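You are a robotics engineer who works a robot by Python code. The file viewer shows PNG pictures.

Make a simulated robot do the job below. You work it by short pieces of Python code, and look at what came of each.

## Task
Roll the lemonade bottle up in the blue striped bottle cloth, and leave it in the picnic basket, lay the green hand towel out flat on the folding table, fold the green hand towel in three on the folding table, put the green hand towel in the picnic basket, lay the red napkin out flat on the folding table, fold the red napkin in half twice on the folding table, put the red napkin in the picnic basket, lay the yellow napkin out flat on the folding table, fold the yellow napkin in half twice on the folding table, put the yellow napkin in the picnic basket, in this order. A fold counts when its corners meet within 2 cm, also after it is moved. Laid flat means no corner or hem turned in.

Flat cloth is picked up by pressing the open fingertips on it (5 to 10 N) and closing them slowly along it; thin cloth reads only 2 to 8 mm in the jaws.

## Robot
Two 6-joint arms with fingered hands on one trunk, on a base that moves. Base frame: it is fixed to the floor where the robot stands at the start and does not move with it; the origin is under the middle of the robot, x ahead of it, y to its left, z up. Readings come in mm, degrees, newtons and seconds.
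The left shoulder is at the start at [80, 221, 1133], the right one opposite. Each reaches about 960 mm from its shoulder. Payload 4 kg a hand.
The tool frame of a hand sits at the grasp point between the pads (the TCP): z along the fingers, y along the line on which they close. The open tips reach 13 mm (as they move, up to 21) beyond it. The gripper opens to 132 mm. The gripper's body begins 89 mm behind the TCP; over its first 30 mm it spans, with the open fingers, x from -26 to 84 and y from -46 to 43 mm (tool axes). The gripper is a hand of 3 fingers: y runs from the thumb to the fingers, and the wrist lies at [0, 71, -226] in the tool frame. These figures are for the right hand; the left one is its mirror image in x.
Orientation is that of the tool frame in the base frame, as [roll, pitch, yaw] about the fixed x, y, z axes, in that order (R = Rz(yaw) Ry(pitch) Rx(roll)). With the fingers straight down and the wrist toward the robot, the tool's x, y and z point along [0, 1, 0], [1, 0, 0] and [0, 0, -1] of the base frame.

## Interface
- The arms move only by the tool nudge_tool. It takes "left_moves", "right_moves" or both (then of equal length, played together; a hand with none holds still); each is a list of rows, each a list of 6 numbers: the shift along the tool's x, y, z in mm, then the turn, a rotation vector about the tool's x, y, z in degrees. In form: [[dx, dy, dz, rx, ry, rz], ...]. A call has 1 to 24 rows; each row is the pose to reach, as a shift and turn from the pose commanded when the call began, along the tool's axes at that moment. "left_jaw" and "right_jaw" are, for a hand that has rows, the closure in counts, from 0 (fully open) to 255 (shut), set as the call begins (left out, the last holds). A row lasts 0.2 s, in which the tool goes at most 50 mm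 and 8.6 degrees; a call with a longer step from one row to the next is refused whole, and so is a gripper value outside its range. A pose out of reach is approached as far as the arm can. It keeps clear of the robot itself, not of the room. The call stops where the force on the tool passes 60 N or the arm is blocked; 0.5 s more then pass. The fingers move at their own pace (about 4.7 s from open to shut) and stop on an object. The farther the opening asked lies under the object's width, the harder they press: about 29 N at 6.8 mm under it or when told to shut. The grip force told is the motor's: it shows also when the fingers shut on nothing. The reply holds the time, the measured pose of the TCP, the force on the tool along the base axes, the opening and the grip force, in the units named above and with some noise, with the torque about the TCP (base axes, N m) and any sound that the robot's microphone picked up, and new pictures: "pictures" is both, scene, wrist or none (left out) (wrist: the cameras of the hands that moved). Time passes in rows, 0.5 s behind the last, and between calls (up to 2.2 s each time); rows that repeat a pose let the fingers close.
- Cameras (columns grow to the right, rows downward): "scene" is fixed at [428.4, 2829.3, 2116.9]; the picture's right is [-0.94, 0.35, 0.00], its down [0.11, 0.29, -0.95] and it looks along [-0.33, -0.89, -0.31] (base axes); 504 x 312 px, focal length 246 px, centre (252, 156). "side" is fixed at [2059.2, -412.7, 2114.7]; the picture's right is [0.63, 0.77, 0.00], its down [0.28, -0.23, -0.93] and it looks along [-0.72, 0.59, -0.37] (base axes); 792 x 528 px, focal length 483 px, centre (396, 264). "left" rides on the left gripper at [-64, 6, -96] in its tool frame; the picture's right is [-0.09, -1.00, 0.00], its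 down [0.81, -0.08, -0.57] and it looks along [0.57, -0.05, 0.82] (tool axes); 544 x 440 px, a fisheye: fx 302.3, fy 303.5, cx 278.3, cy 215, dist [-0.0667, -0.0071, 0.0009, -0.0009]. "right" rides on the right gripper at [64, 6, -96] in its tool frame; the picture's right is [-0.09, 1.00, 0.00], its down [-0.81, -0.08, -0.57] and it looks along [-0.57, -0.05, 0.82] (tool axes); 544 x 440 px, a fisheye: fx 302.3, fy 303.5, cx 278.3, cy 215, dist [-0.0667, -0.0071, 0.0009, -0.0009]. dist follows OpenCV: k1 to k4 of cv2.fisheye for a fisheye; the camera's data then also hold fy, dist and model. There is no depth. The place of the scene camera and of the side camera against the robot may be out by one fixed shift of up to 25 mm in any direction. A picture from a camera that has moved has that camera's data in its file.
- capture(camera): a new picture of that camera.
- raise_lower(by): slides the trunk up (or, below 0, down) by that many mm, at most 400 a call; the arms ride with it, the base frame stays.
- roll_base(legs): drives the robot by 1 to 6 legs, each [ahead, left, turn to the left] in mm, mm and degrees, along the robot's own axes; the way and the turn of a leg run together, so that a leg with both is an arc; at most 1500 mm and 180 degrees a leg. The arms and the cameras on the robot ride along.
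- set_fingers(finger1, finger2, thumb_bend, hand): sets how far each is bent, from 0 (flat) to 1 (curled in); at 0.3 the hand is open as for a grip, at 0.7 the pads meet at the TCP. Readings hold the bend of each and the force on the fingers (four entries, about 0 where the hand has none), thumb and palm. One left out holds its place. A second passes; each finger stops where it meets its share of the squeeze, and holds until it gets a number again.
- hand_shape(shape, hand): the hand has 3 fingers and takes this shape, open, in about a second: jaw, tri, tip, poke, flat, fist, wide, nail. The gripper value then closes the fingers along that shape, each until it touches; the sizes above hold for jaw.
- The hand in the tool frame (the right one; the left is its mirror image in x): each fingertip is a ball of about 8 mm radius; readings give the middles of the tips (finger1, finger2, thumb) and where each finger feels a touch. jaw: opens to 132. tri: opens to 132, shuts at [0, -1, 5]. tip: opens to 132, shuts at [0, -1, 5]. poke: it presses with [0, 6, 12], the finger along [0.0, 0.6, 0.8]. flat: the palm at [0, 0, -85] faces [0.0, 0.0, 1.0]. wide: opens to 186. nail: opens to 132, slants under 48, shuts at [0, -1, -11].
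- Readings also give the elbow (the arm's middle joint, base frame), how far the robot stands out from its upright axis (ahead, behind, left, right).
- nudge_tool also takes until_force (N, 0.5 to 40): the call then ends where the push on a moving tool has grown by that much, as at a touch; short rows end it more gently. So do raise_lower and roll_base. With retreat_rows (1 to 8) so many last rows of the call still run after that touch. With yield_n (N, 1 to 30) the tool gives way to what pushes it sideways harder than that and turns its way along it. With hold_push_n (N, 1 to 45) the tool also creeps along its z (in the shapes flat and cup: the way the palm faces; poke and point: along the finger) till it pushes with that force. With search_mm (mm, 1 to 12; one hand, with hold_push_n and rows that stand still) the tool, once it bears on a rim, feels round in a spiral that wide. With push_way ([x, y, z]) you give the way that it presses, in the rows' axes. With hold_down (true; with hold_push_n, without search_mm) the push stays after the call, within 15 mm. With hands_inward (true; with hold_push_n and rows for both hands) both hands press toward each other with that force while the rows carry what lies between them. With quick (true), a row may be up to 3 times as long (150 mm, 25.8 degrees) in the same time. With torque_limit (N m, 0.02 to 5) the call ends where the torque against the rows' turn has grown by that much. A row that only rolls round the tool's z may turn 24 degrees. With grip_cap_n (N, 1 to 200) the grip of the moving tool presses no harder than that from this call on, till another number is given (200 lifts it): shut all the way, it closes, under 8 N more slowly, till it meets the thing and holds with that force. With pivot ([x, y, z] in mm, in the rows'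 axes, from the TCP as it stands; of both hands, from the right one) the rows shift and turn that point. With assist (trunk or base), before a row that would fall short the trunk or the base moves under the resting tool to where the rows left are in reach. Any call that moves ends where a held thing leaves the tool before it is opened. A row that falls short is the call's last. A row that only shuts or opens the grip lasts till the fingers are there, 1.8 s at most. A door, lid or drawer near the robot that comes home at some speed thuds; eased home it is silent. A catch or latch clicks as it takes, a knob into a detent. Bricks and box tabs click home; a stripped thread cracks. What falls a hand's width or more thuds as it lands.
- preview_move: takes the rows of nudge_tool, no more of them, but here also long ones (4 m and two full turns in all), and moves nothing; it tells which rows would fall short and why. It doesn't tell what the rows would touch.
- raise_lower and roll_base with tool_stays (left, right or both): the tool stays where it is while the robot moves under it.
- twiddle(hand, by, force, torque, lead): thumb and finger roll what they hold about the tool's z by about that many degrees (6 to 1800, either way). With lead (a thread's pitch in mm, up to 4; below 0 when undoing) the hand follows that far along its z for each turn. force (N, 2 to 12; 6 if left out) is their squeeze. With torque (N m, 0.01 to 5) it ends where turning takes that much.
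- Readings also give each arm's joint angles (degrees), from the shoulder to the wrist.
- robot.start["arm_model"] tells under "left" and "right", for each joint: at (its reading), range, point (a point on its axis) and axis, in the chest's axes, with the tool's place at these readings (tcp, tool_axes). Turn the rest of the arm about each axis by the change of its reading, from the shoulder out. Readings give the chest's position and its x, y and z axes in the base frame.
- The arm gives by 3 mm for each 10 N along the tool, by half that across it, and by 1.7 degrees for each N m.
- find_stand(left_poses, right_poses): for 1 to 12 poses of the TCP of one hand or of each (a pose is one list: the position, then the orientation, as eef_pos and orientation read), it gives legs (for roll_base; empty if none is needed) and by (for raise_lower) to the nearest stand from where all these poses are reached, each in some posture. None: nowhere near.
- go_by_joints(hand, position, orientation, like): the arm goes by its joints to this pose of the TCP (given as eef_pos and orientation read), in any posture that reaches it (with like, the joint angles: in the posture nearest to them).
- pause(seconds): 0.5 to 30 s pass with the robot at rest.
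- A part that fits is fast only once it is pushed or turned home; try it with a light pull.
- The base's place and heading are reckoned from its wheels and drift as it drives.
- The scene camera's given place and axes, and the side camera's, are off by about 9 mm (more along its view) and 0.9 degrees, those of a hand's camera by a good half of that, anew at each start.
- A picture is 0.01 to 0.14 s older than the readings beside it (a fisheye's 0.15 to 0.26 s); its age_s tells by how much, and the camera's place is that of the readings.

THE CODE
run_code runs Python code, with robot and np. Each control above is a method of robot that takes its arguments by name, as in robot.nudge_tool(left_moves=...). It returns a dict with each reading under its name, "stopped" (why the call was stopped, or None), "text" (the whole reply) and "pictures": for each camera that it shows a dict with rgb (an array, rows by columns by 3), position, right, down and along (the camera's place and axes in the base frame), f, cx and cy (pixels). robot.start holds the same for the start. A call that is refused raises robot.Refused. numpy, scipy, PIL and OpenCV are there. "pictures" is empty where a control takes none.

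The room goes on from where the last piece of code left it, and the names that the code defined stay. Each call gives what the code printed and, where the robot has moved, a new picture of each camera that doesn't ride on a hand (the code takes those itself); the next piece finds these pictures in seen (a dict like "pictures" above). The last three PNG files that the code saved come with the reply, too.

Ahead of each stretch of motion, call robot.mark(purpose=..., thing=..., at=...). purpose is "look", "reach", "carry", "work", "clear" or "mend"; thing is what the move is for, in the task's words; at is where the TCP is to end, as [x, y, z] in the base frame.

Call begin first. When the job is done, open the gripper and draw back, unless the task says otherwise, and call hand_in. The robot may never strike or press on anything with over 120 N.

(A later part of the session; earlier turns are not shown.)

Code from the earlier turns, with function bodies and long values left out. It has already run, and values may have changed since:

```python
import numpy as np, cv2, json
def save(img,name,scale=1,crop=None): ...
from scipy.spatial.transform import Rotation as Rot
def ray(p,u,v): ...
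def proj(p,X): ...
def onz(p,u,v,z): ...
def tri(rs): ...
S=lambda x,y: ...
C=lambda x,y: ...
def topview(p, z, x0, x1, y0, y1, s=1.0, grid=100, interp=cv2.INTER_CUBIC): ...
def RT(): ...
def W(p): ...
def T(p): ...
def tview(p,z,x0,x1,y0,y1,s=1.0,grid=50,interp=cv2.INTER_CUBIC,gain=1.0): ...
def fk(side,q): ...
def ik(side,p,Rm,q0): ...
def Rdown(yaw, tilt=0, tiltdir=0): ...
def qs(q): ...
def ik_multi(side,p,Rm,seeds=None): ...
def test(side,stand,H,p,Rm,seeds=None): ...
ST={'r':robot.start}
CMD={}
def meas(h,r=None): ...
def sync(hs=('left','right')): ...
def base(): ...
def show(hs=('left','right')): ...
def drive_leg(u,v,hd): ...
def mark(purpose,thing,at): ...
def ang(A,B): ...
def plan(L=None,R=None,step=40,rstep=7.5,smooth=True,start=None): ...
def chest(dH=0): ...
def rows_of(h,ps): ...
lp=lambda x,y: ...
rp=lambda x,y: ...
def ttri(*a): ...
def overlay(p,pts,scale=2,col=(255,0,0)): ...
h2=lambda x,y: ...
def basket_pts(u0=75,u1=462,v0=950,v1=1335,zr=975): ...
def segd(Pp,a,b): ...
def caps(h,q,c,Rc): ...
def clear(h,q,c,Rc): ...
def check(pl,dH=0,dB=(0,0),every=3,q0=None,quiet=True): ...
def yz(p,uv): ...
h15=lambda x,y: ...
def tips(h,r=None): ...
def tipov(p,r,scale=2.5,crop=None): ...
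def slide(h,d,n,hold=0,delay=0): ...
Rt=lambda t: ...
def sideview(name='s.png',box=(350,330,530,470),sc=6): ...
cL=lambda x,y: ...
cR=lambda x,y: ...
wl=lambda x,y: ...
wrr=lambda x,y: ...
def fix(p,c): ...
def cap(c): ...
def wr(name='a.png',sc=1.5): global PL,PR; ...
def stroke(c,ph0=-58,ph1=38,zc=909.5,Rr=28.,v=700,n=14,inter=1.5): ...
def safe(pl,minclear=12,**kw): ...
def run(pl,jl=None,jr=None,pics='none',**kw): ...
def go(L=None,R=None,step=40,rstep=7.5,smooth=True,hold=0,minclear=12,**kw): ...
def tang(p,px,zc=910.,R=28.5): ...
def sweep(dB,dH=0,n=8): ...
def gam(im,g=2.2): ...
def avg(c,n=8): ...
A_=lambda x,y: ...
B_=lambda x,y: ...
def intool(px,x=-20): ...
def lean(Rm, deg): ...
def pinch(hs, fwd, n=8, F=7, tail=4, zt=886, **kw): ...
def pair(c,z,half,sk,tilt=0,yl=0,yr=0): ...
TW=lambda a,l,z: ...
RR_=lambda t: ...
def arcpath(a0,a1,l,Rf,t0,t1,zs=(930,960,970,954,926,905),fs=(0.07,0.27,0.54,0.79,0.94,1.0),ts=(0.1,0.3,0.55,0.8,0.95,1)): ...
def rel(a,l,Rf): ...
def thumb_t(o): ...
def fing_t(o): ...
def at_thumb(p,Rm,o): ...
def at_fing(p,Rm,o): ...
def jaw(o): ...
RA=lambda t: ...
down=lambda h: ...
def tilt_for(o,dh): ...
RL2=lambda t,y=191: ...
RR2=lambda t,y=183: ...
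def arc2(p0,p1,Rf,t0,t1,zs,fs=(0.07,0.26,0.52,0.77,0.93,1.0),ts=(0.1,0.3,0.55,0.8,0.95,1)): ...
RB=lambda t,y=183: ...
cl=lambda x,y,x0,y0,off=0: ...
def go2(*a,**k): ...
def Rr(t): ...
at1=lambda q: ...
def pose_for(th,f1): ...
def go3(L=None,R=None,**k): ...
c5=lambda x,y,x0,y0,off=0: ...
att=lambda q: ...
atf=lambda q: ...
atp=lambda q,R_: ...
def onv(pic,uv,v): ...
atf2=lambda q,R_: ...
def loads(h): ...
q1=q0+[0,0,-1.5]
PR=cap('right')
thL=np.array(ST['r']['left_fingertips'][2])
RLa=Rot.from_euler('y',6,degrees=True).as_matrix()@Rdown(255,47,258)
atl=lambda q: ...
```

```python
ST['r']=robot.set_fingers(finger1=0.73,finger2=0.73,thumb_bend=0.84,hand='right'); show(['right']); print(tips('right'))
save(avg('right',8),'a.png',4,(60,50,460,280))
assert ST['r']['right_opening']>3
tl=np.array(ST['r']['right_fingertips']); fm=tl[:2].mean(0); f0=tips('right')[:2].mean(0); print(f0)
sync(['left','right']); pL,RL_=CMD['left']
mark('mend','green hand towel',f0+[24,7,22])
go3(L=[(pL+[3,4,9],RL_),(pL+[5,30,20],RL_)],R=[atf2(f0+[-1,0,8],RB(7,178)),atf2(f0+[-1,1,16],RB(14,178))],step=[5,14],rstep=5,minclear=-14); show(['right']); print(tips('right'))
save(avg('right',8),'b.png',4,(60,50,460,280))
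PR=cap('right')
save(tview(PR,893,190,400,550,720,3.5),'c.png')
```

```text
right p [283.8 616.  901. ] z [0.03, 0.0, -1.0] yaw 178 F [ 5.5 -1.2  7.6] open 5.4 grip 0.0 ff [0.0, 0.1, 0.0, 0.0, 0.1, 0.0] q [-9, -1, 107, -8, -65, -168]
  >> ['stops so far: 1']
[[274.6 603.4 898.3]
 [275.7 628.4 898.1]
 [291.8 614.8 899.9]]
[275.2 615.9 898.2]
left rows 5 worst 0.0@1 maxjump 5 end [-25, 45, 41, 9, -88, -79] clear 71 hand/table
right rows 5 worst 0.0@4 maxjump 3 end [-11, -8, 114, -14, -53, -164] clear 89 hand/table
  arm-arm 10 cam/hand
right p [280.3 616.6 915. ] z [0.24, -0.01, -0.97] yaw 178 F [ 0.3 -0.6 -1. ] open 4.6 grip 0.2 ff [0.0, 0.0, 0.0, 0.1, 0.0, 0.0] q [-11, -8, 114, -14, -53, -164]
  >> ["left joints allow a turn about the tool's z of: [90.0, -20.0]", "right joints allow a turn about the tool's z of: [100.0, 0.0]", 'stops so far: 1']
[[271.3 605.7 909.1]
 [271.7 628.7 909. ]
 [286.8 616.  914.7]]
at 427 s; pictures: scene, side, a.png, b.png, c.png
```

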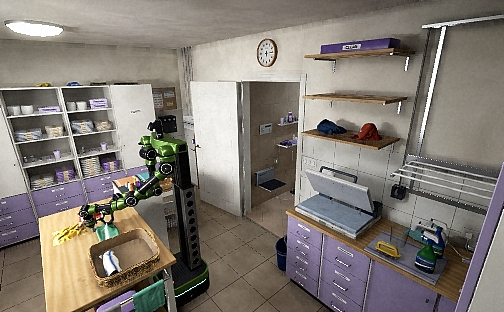

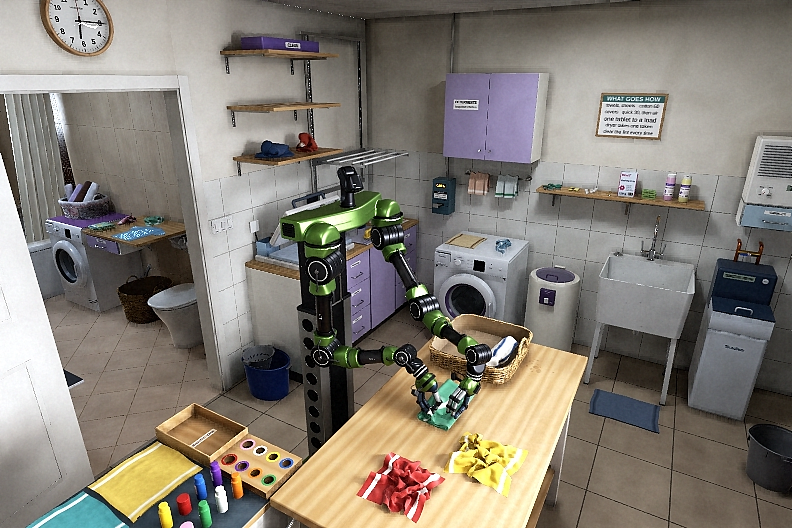

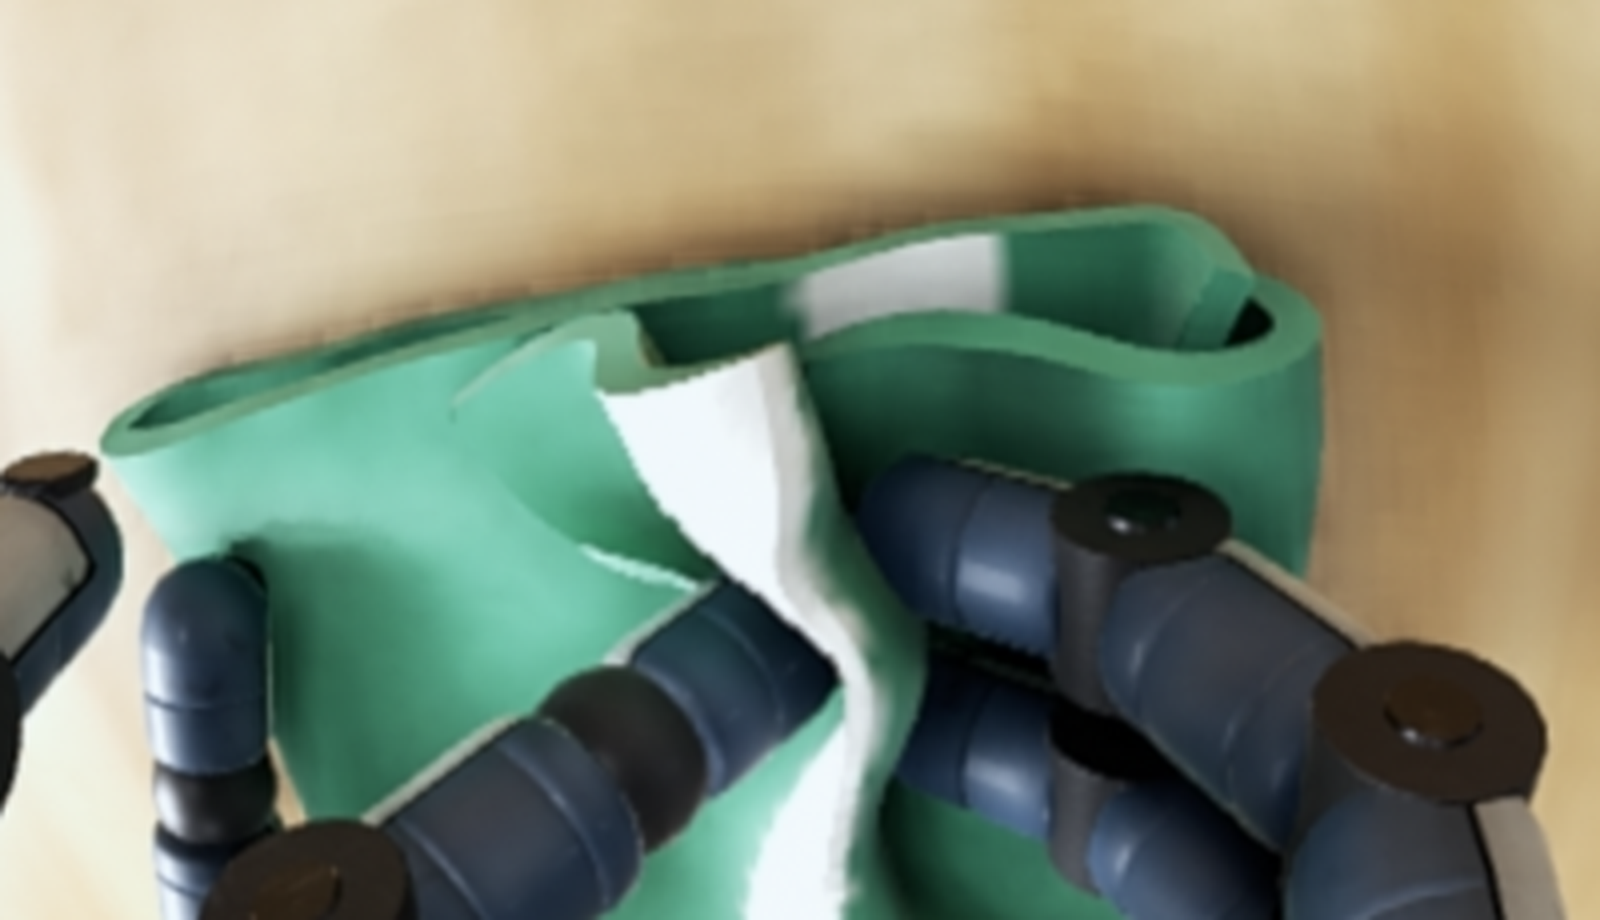

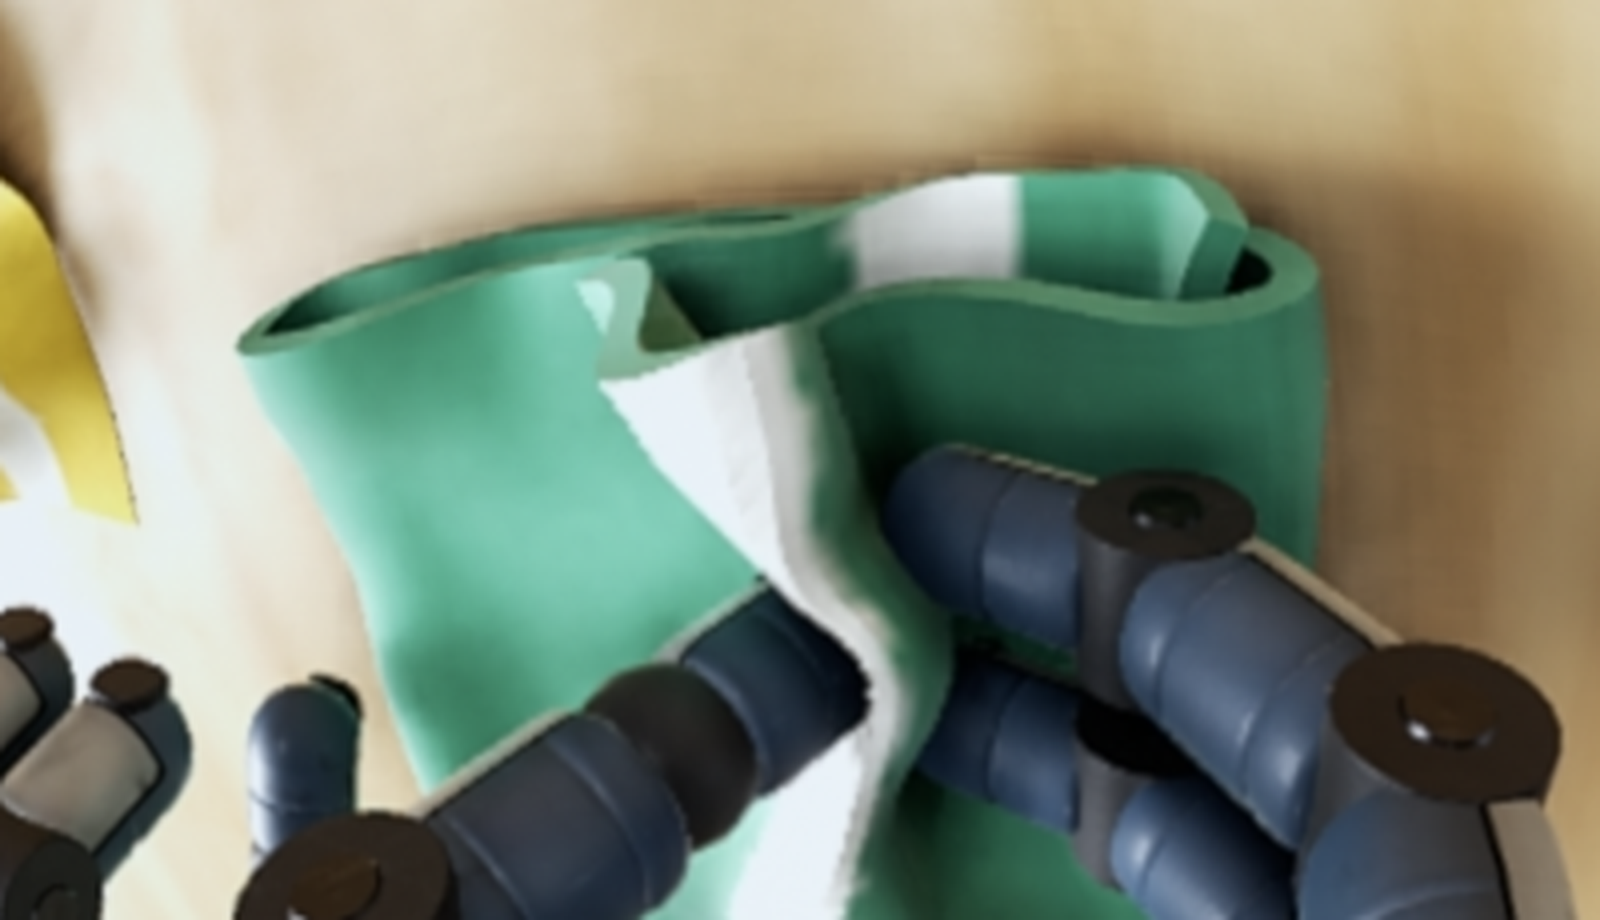

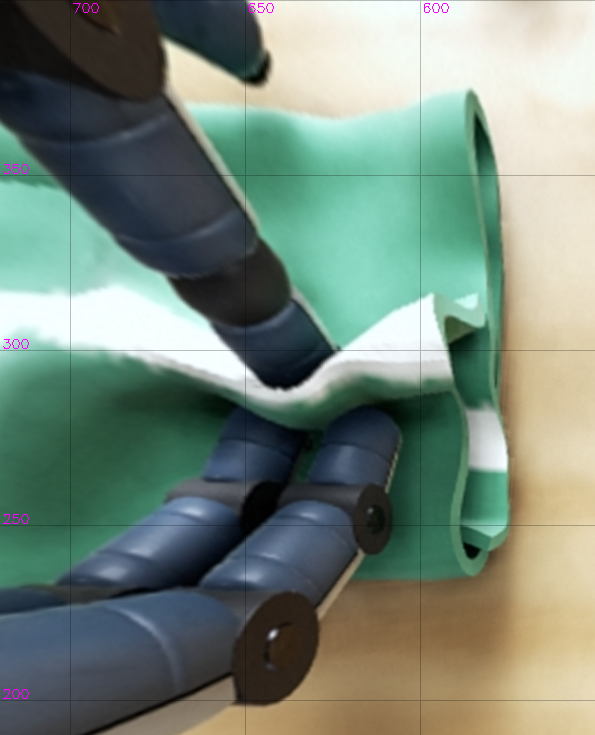

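```python
tl=np.array(ST['r']['right_fingertips']); fm=tl[:2].mean(0); f1=tips('right')[:2].mean(0); print(f1)
pL,RL_=CMD['left']
mark('mend','green hand towel',f1+[24,7,10])
go3(L=[(pL+[2,50,14],RL_),((350,770,965),Rdown(262,28,262))],R=[atf2(f1+[4,2,6],RB(20,178)),atf2(f1+[15,7,6],RB(24,178))],step=22,rstep=5,minclear=-14); show(['right']); print(tips('right'))
save(avg('right',8),'a.png',4,(60,50,460,280))
save(avg('left',8),'b.png',8,(70,30,210,160))
PR=cap('right')
save(tview(PR,893,190,400,550,720,3.5),'c.png')
```

```text
[271.5 617.2 909. ]
left rows 8 worst 0.0@6 maxjump 5 end [-20, 29, 79, -12, -110, -82] clear 75 elbow/basket
right rows 8 worst 0.0@4 maxjump 3 end [-13, -11, 113, -22, -41, -156] clear 98 hand/table
  arm-arm 63 cam/hand
right p [292.4 624.  918.7] z [0.4, -0.02, -0.92] yaw 178 F [-0.4 -1.3 -1.5] open 4.6 grip 0.0 ff [0.0, 0.0, 0.0, 0.0, 0.0, 0.1] q [-14, -11, 113, -22, -41, -156]
  >> ["left joints allow a turn about the tool's z of: [90.0, -10.0]", "right joints allow a turn about the tool's z of: [120.0, 0.0]", 'stops so far: 1']
[[284.6 613.1 911.5]
 [286.2 636.5 911.1]
 [298.8 623.4 919.6]]
at 429 s; pictures: scene, side, a.png, b.png, c.png
```

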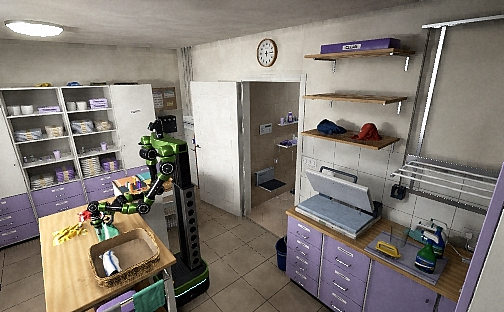

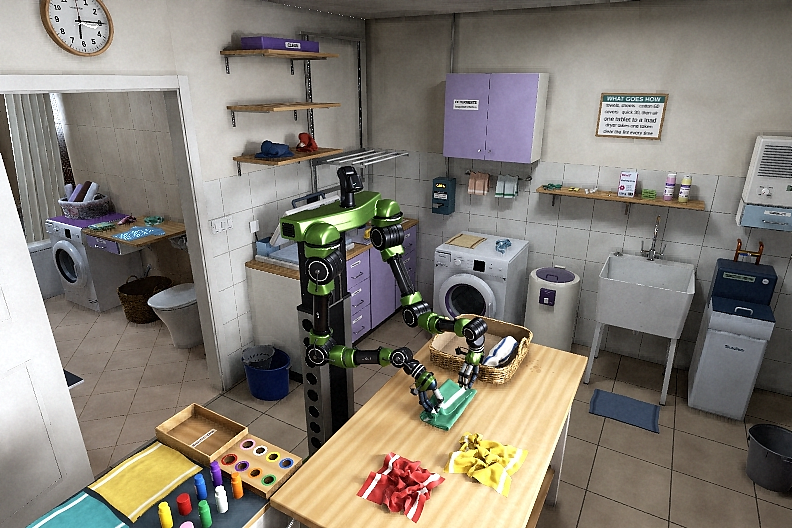

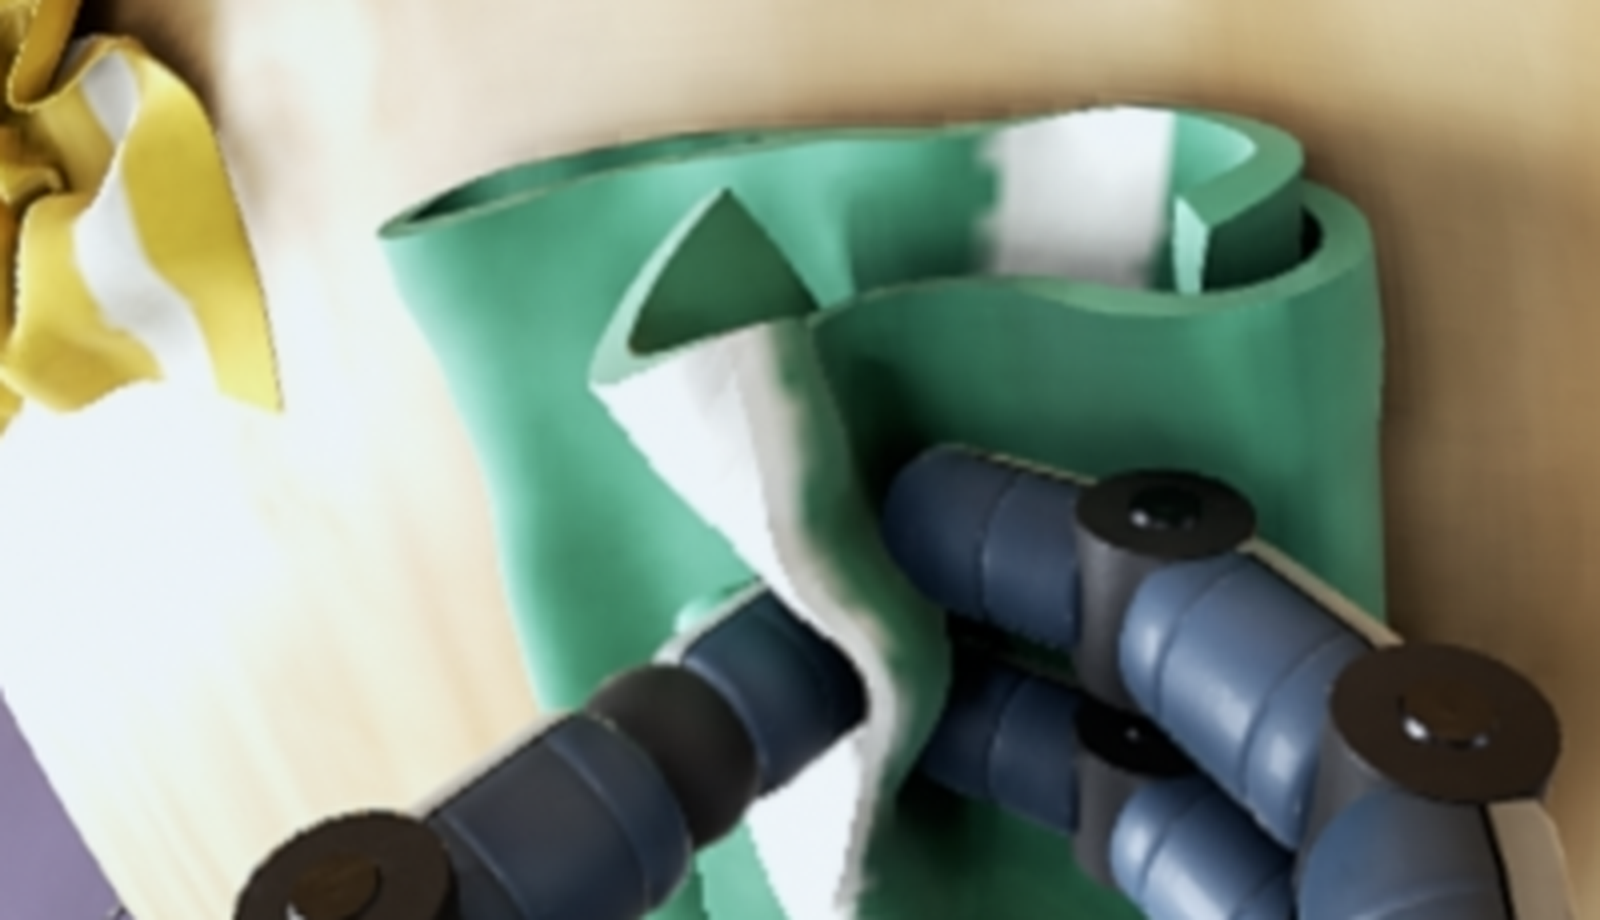

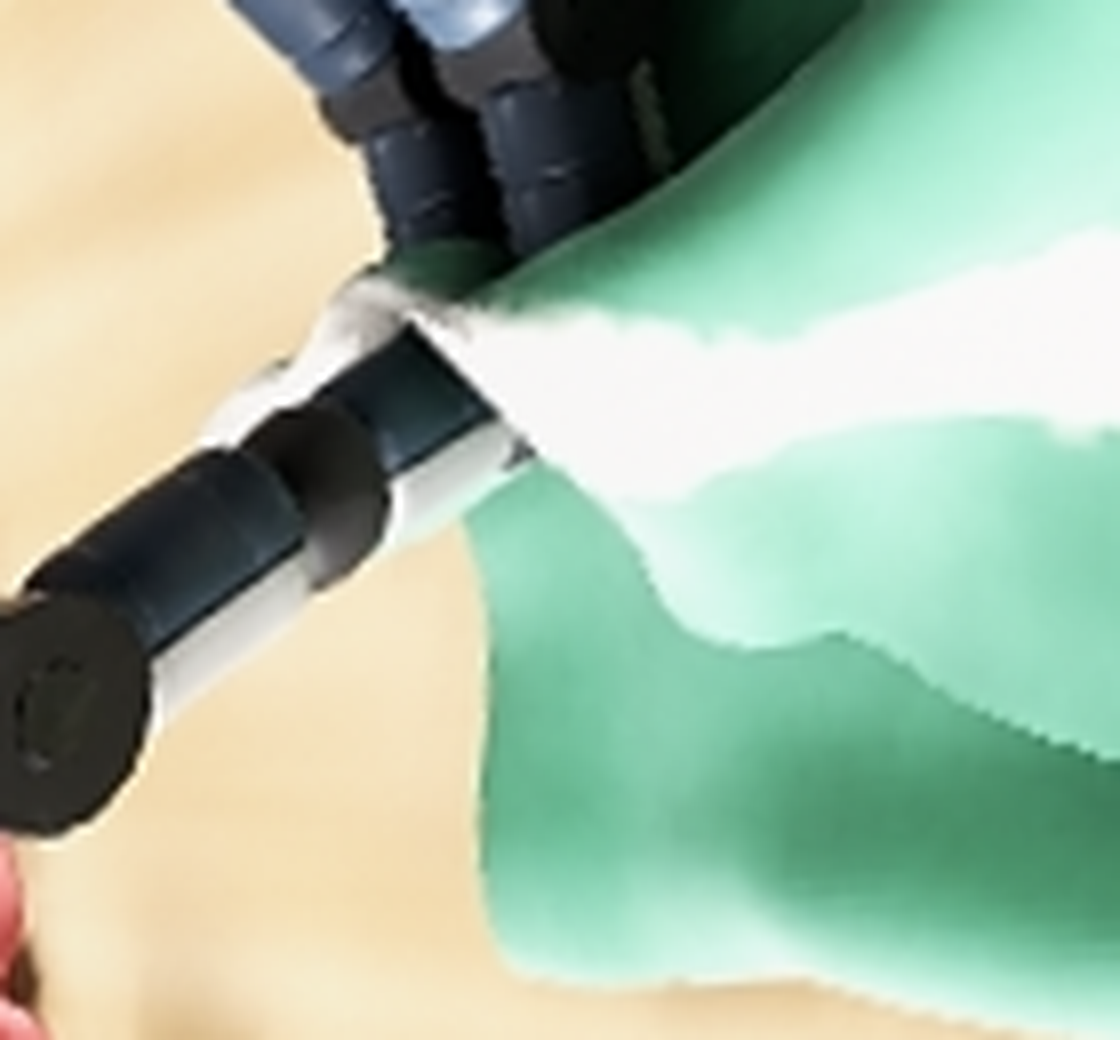

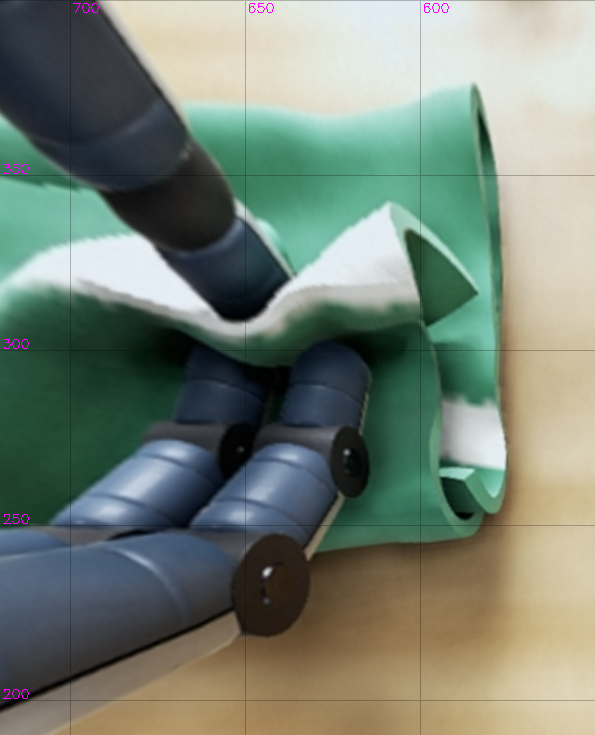

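```python
tl=np.array(ST['r']['right_fingertips']); fm=tl[:2].mean(0); print(tl, CMD['right'][0]+CMD['right'][1]@fm)
mark('mend','green hand towel',[297,624,901])
go3(R=[atf2((286.5,624,905),RB(22,178)),atf2((286.5,624,897),RB(12,178)),atf2((286.5,624,894),RB(0.7,178))],step=4,rstep=5,minclear=-14); show(['right']); print(tips('right'))
save(avg('right',8),'a.png',4,(60,50,460,280))
ST['r']=robot.set_fingers(finger1=0.69,finger2=0.69,thumb_bend=0.56,hand='right'); show(['right']); print(tips('right'))
save(avg('right',8),'b.png',4,(60,50,460,280))
save(avg('left',8),'c.png',8,(70,30,210,160))
```

```text
[[ 11.2   9.7   3.7]
 [-12.3   9.1   4.3]
 [  0.4  -6.3   1.8]] [287.1 624.5 915. ]
right rows 8 worst 0.0@6 maxjump 5 end [-10, 2, 104, -9, -66, -167] clear 83 hand/table
  arm-arm 111 fore/fore
right p [296.  623.3 900.1] z [0.01, -0.0, -1.0] yaw 178 F [ 2.8 -0.4 11.7] open 4.0 grip 0.0 ff [0.0, 0.0, 0.1, 0.1, 0.0, 0.0] q [-10, 2, 104, -9, -66, -167]
  >> ["right joints allow a turn about the tool's z of: [90.0, 0.0]", 'stops so far: 1']
[[286.  612.4 896.3]
 [286.4 635.9 895.8]
 [301.4 623.9 899.5]]
right p [293.9 623.3 899.8] z [0.01, -0.0, -1.0] yaw 178 F [-2.  -0.5 12.7] open 23.9 grip 0.1 ff [0.0, 0.0, 0.0, 0.0, 0.0, 0.0] q [-10, 2, 104, -9, -66, -167]
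  >> ['stops so far: 1']
[[286.9 612.1 895.7]
 [287.3 636.1 896.1]
 [323.9 623.1 895.7]]
at 432 s; pictures: scene, side, a.png, b.png, c.png
```

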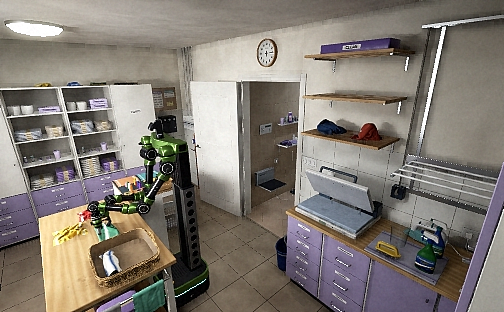

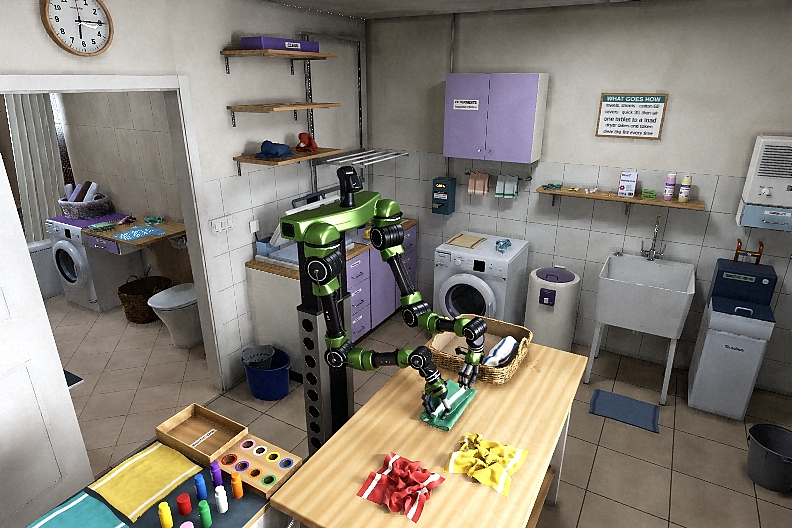

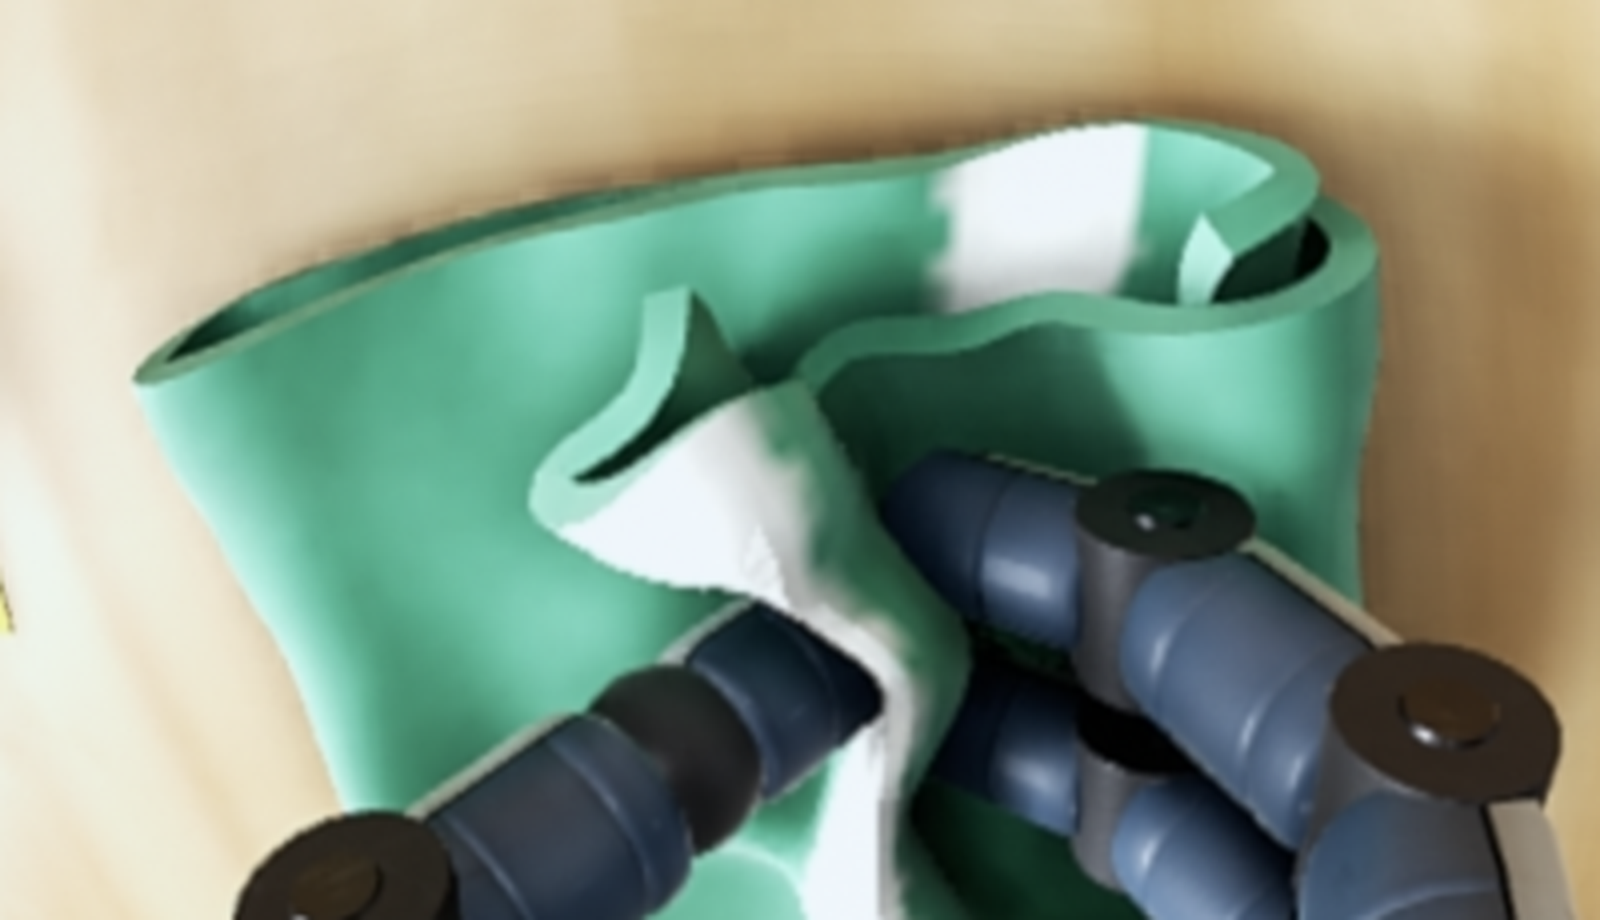

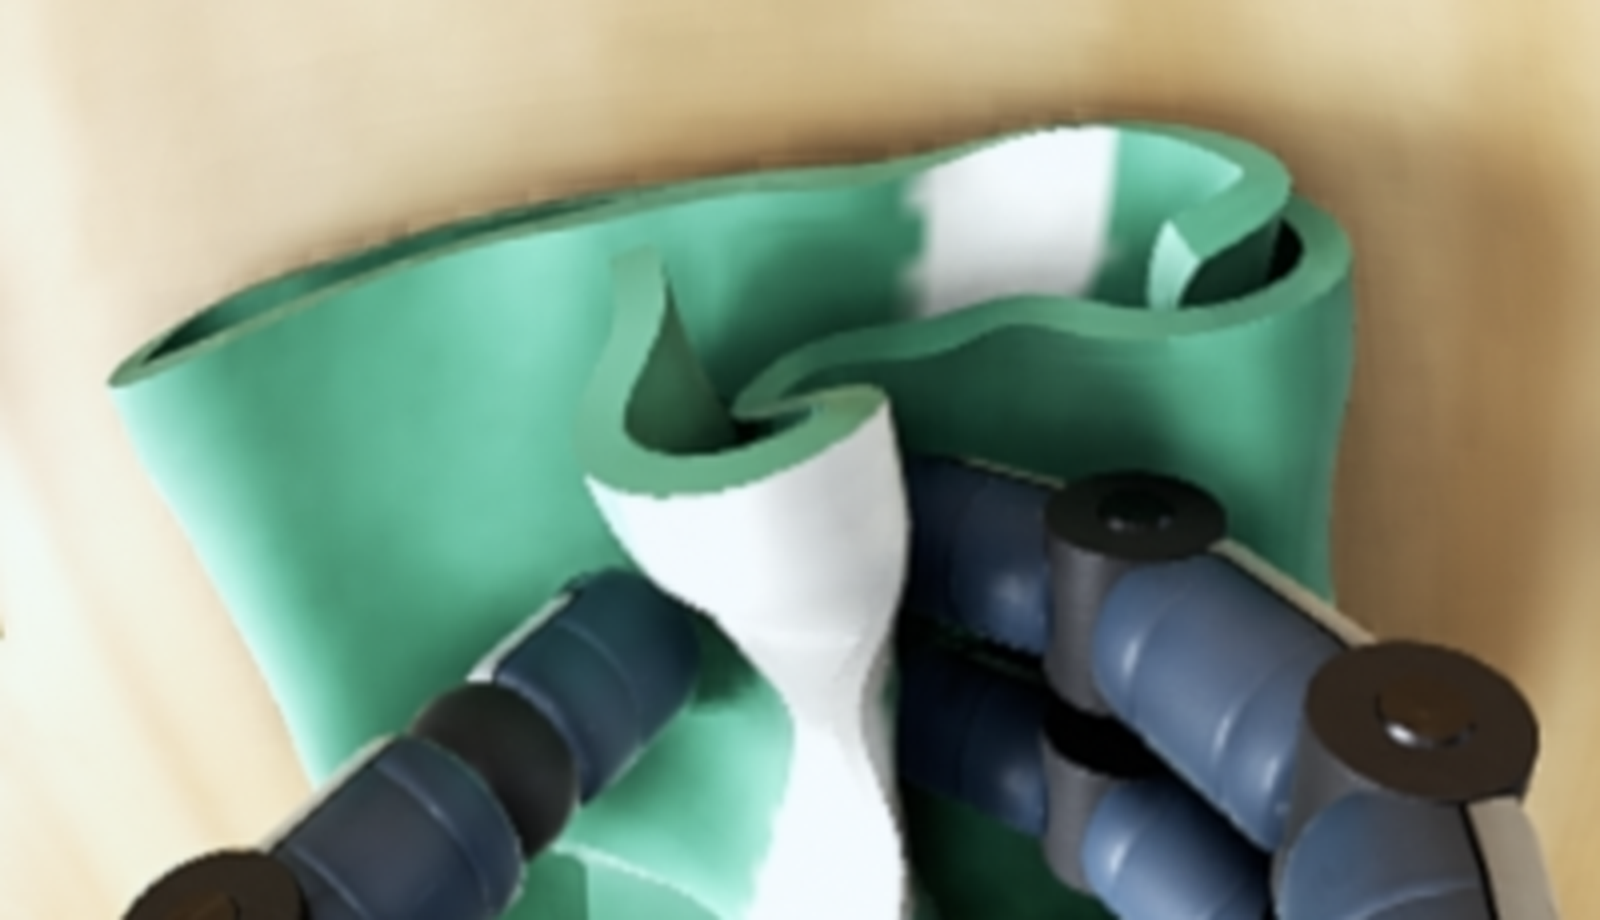

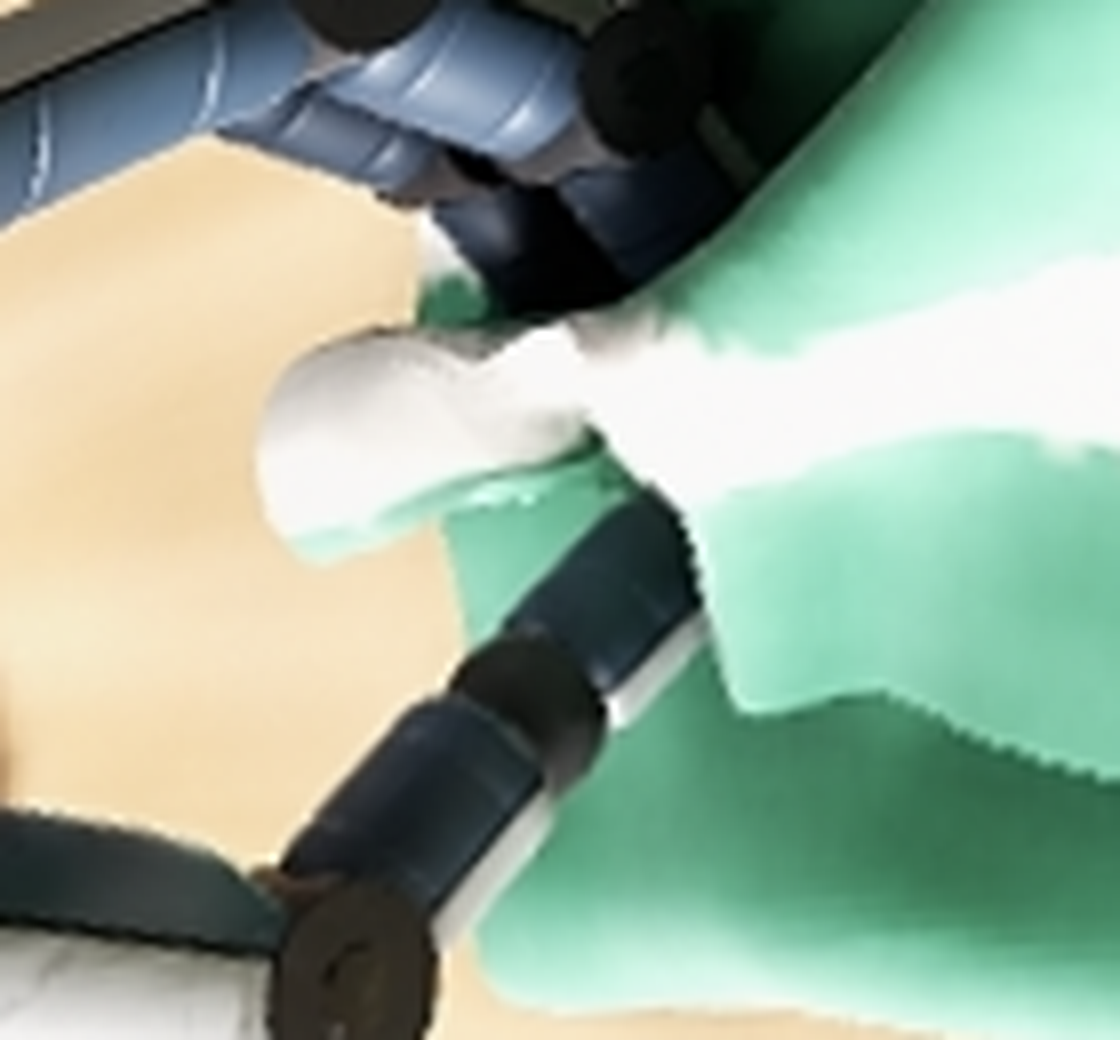

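```python
q2=np.array([286.5,624,894.5])
mark('mend','green hand towel',[297,624,901])
go3(R=[atf2(q2+[-1,0,2],RB(30,178))],step=8,rstep=7,minclear=-14)
ST['r']=robot.set_fingers(finger1=0.69,finger2=0.69,thumb_bend=0.67,hand='right'); print(tips('right'))
save(avg('right',8),'a.png',4,(60,50,460,280))
go3(R=[atf2(q2+[0,0,1],RB(12,179)),atf2(q2+[0,0,-1.0],RB(-2,180))],step=8,rstep=6,minclear=-14); show(['right']); print(tips('right'))
save(avg('right',8),'b.png',4,(60,50,460,280))
save(avg('left',8),'c.png',8,(70,30,210,160))
```

```text
right rows 5 worst 0.0@2 maxjump 9 end [-14, -14, 110, -32, -30, -146] clear 74 hand/table
  arm-arm 119 fore/fore
STOPPED stopped in row 5 (right hand): the held thing left the tool; the commanded pose is now the measured one
left p [349.6 770.1 963.5] z [-0.07, -0.47, -0.88] yaw -98 F [-0.6  0.4  0. ] open 38.0 grip 0.1 ff [0.1, 0.0, 0.0, 0.1, 0.0, 0.0] q [-20, 29, 79, -12, -109, -83]
right p [290.3 623.  905.5] z [0.49, -0.02, -0.87] yaw 178 F [-0.3 -2.   2.2] open 25.7 grip 0.1 ff [0.1, 0.1, 0.0, 0.0, 0.1, 0.0] q [-14, -14, 111, -30, -32, -147]
  >> ["right joints allow a turn about the tool's z of: [140.0, 0.0]", 'stops so far: 1', 'stopped in row 5 (right hand): the held thing left the tool; the commanded pose is now the measured one']
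right rows 1 worst 0.0@0 maxjump 2 end [-14, -14, 110, -32, -31, -146] clear 74 hand/table
  arm-arm 146 hand/hand
[[286.1 611.8 898.3]
 [285.5 635.4 896.2]
 [304.6 622.7 909.5]]
right rows 6 worst 0.0@5 maxjump 8 end [-9, 4, 102, -6, -68, -170] clear 78 hand/table
  arm-arm 110 fore/fore
right p [298.3 623.  901.3] z [-0.03, -0.0, -1.0] yaw -180 F [ 2.3 -2.2 11.8] open 9.8 grip 0.0 ff [0.1, 0.1, 0.0, 0.1, 0.1, 0.1] q [-9, 3, 103, -6, -68, -170]
  >> ["right joints allow a turn about the tool's z of: [90.0, 0.0]", 'stops so far: 1']
[[290.9 611.8 898.3]
 [290.5 634.4 897.6]
 [311.7 622.7 896.8]]
at 437 s; pictures: scene, side, a.png, b.png, c.png
```

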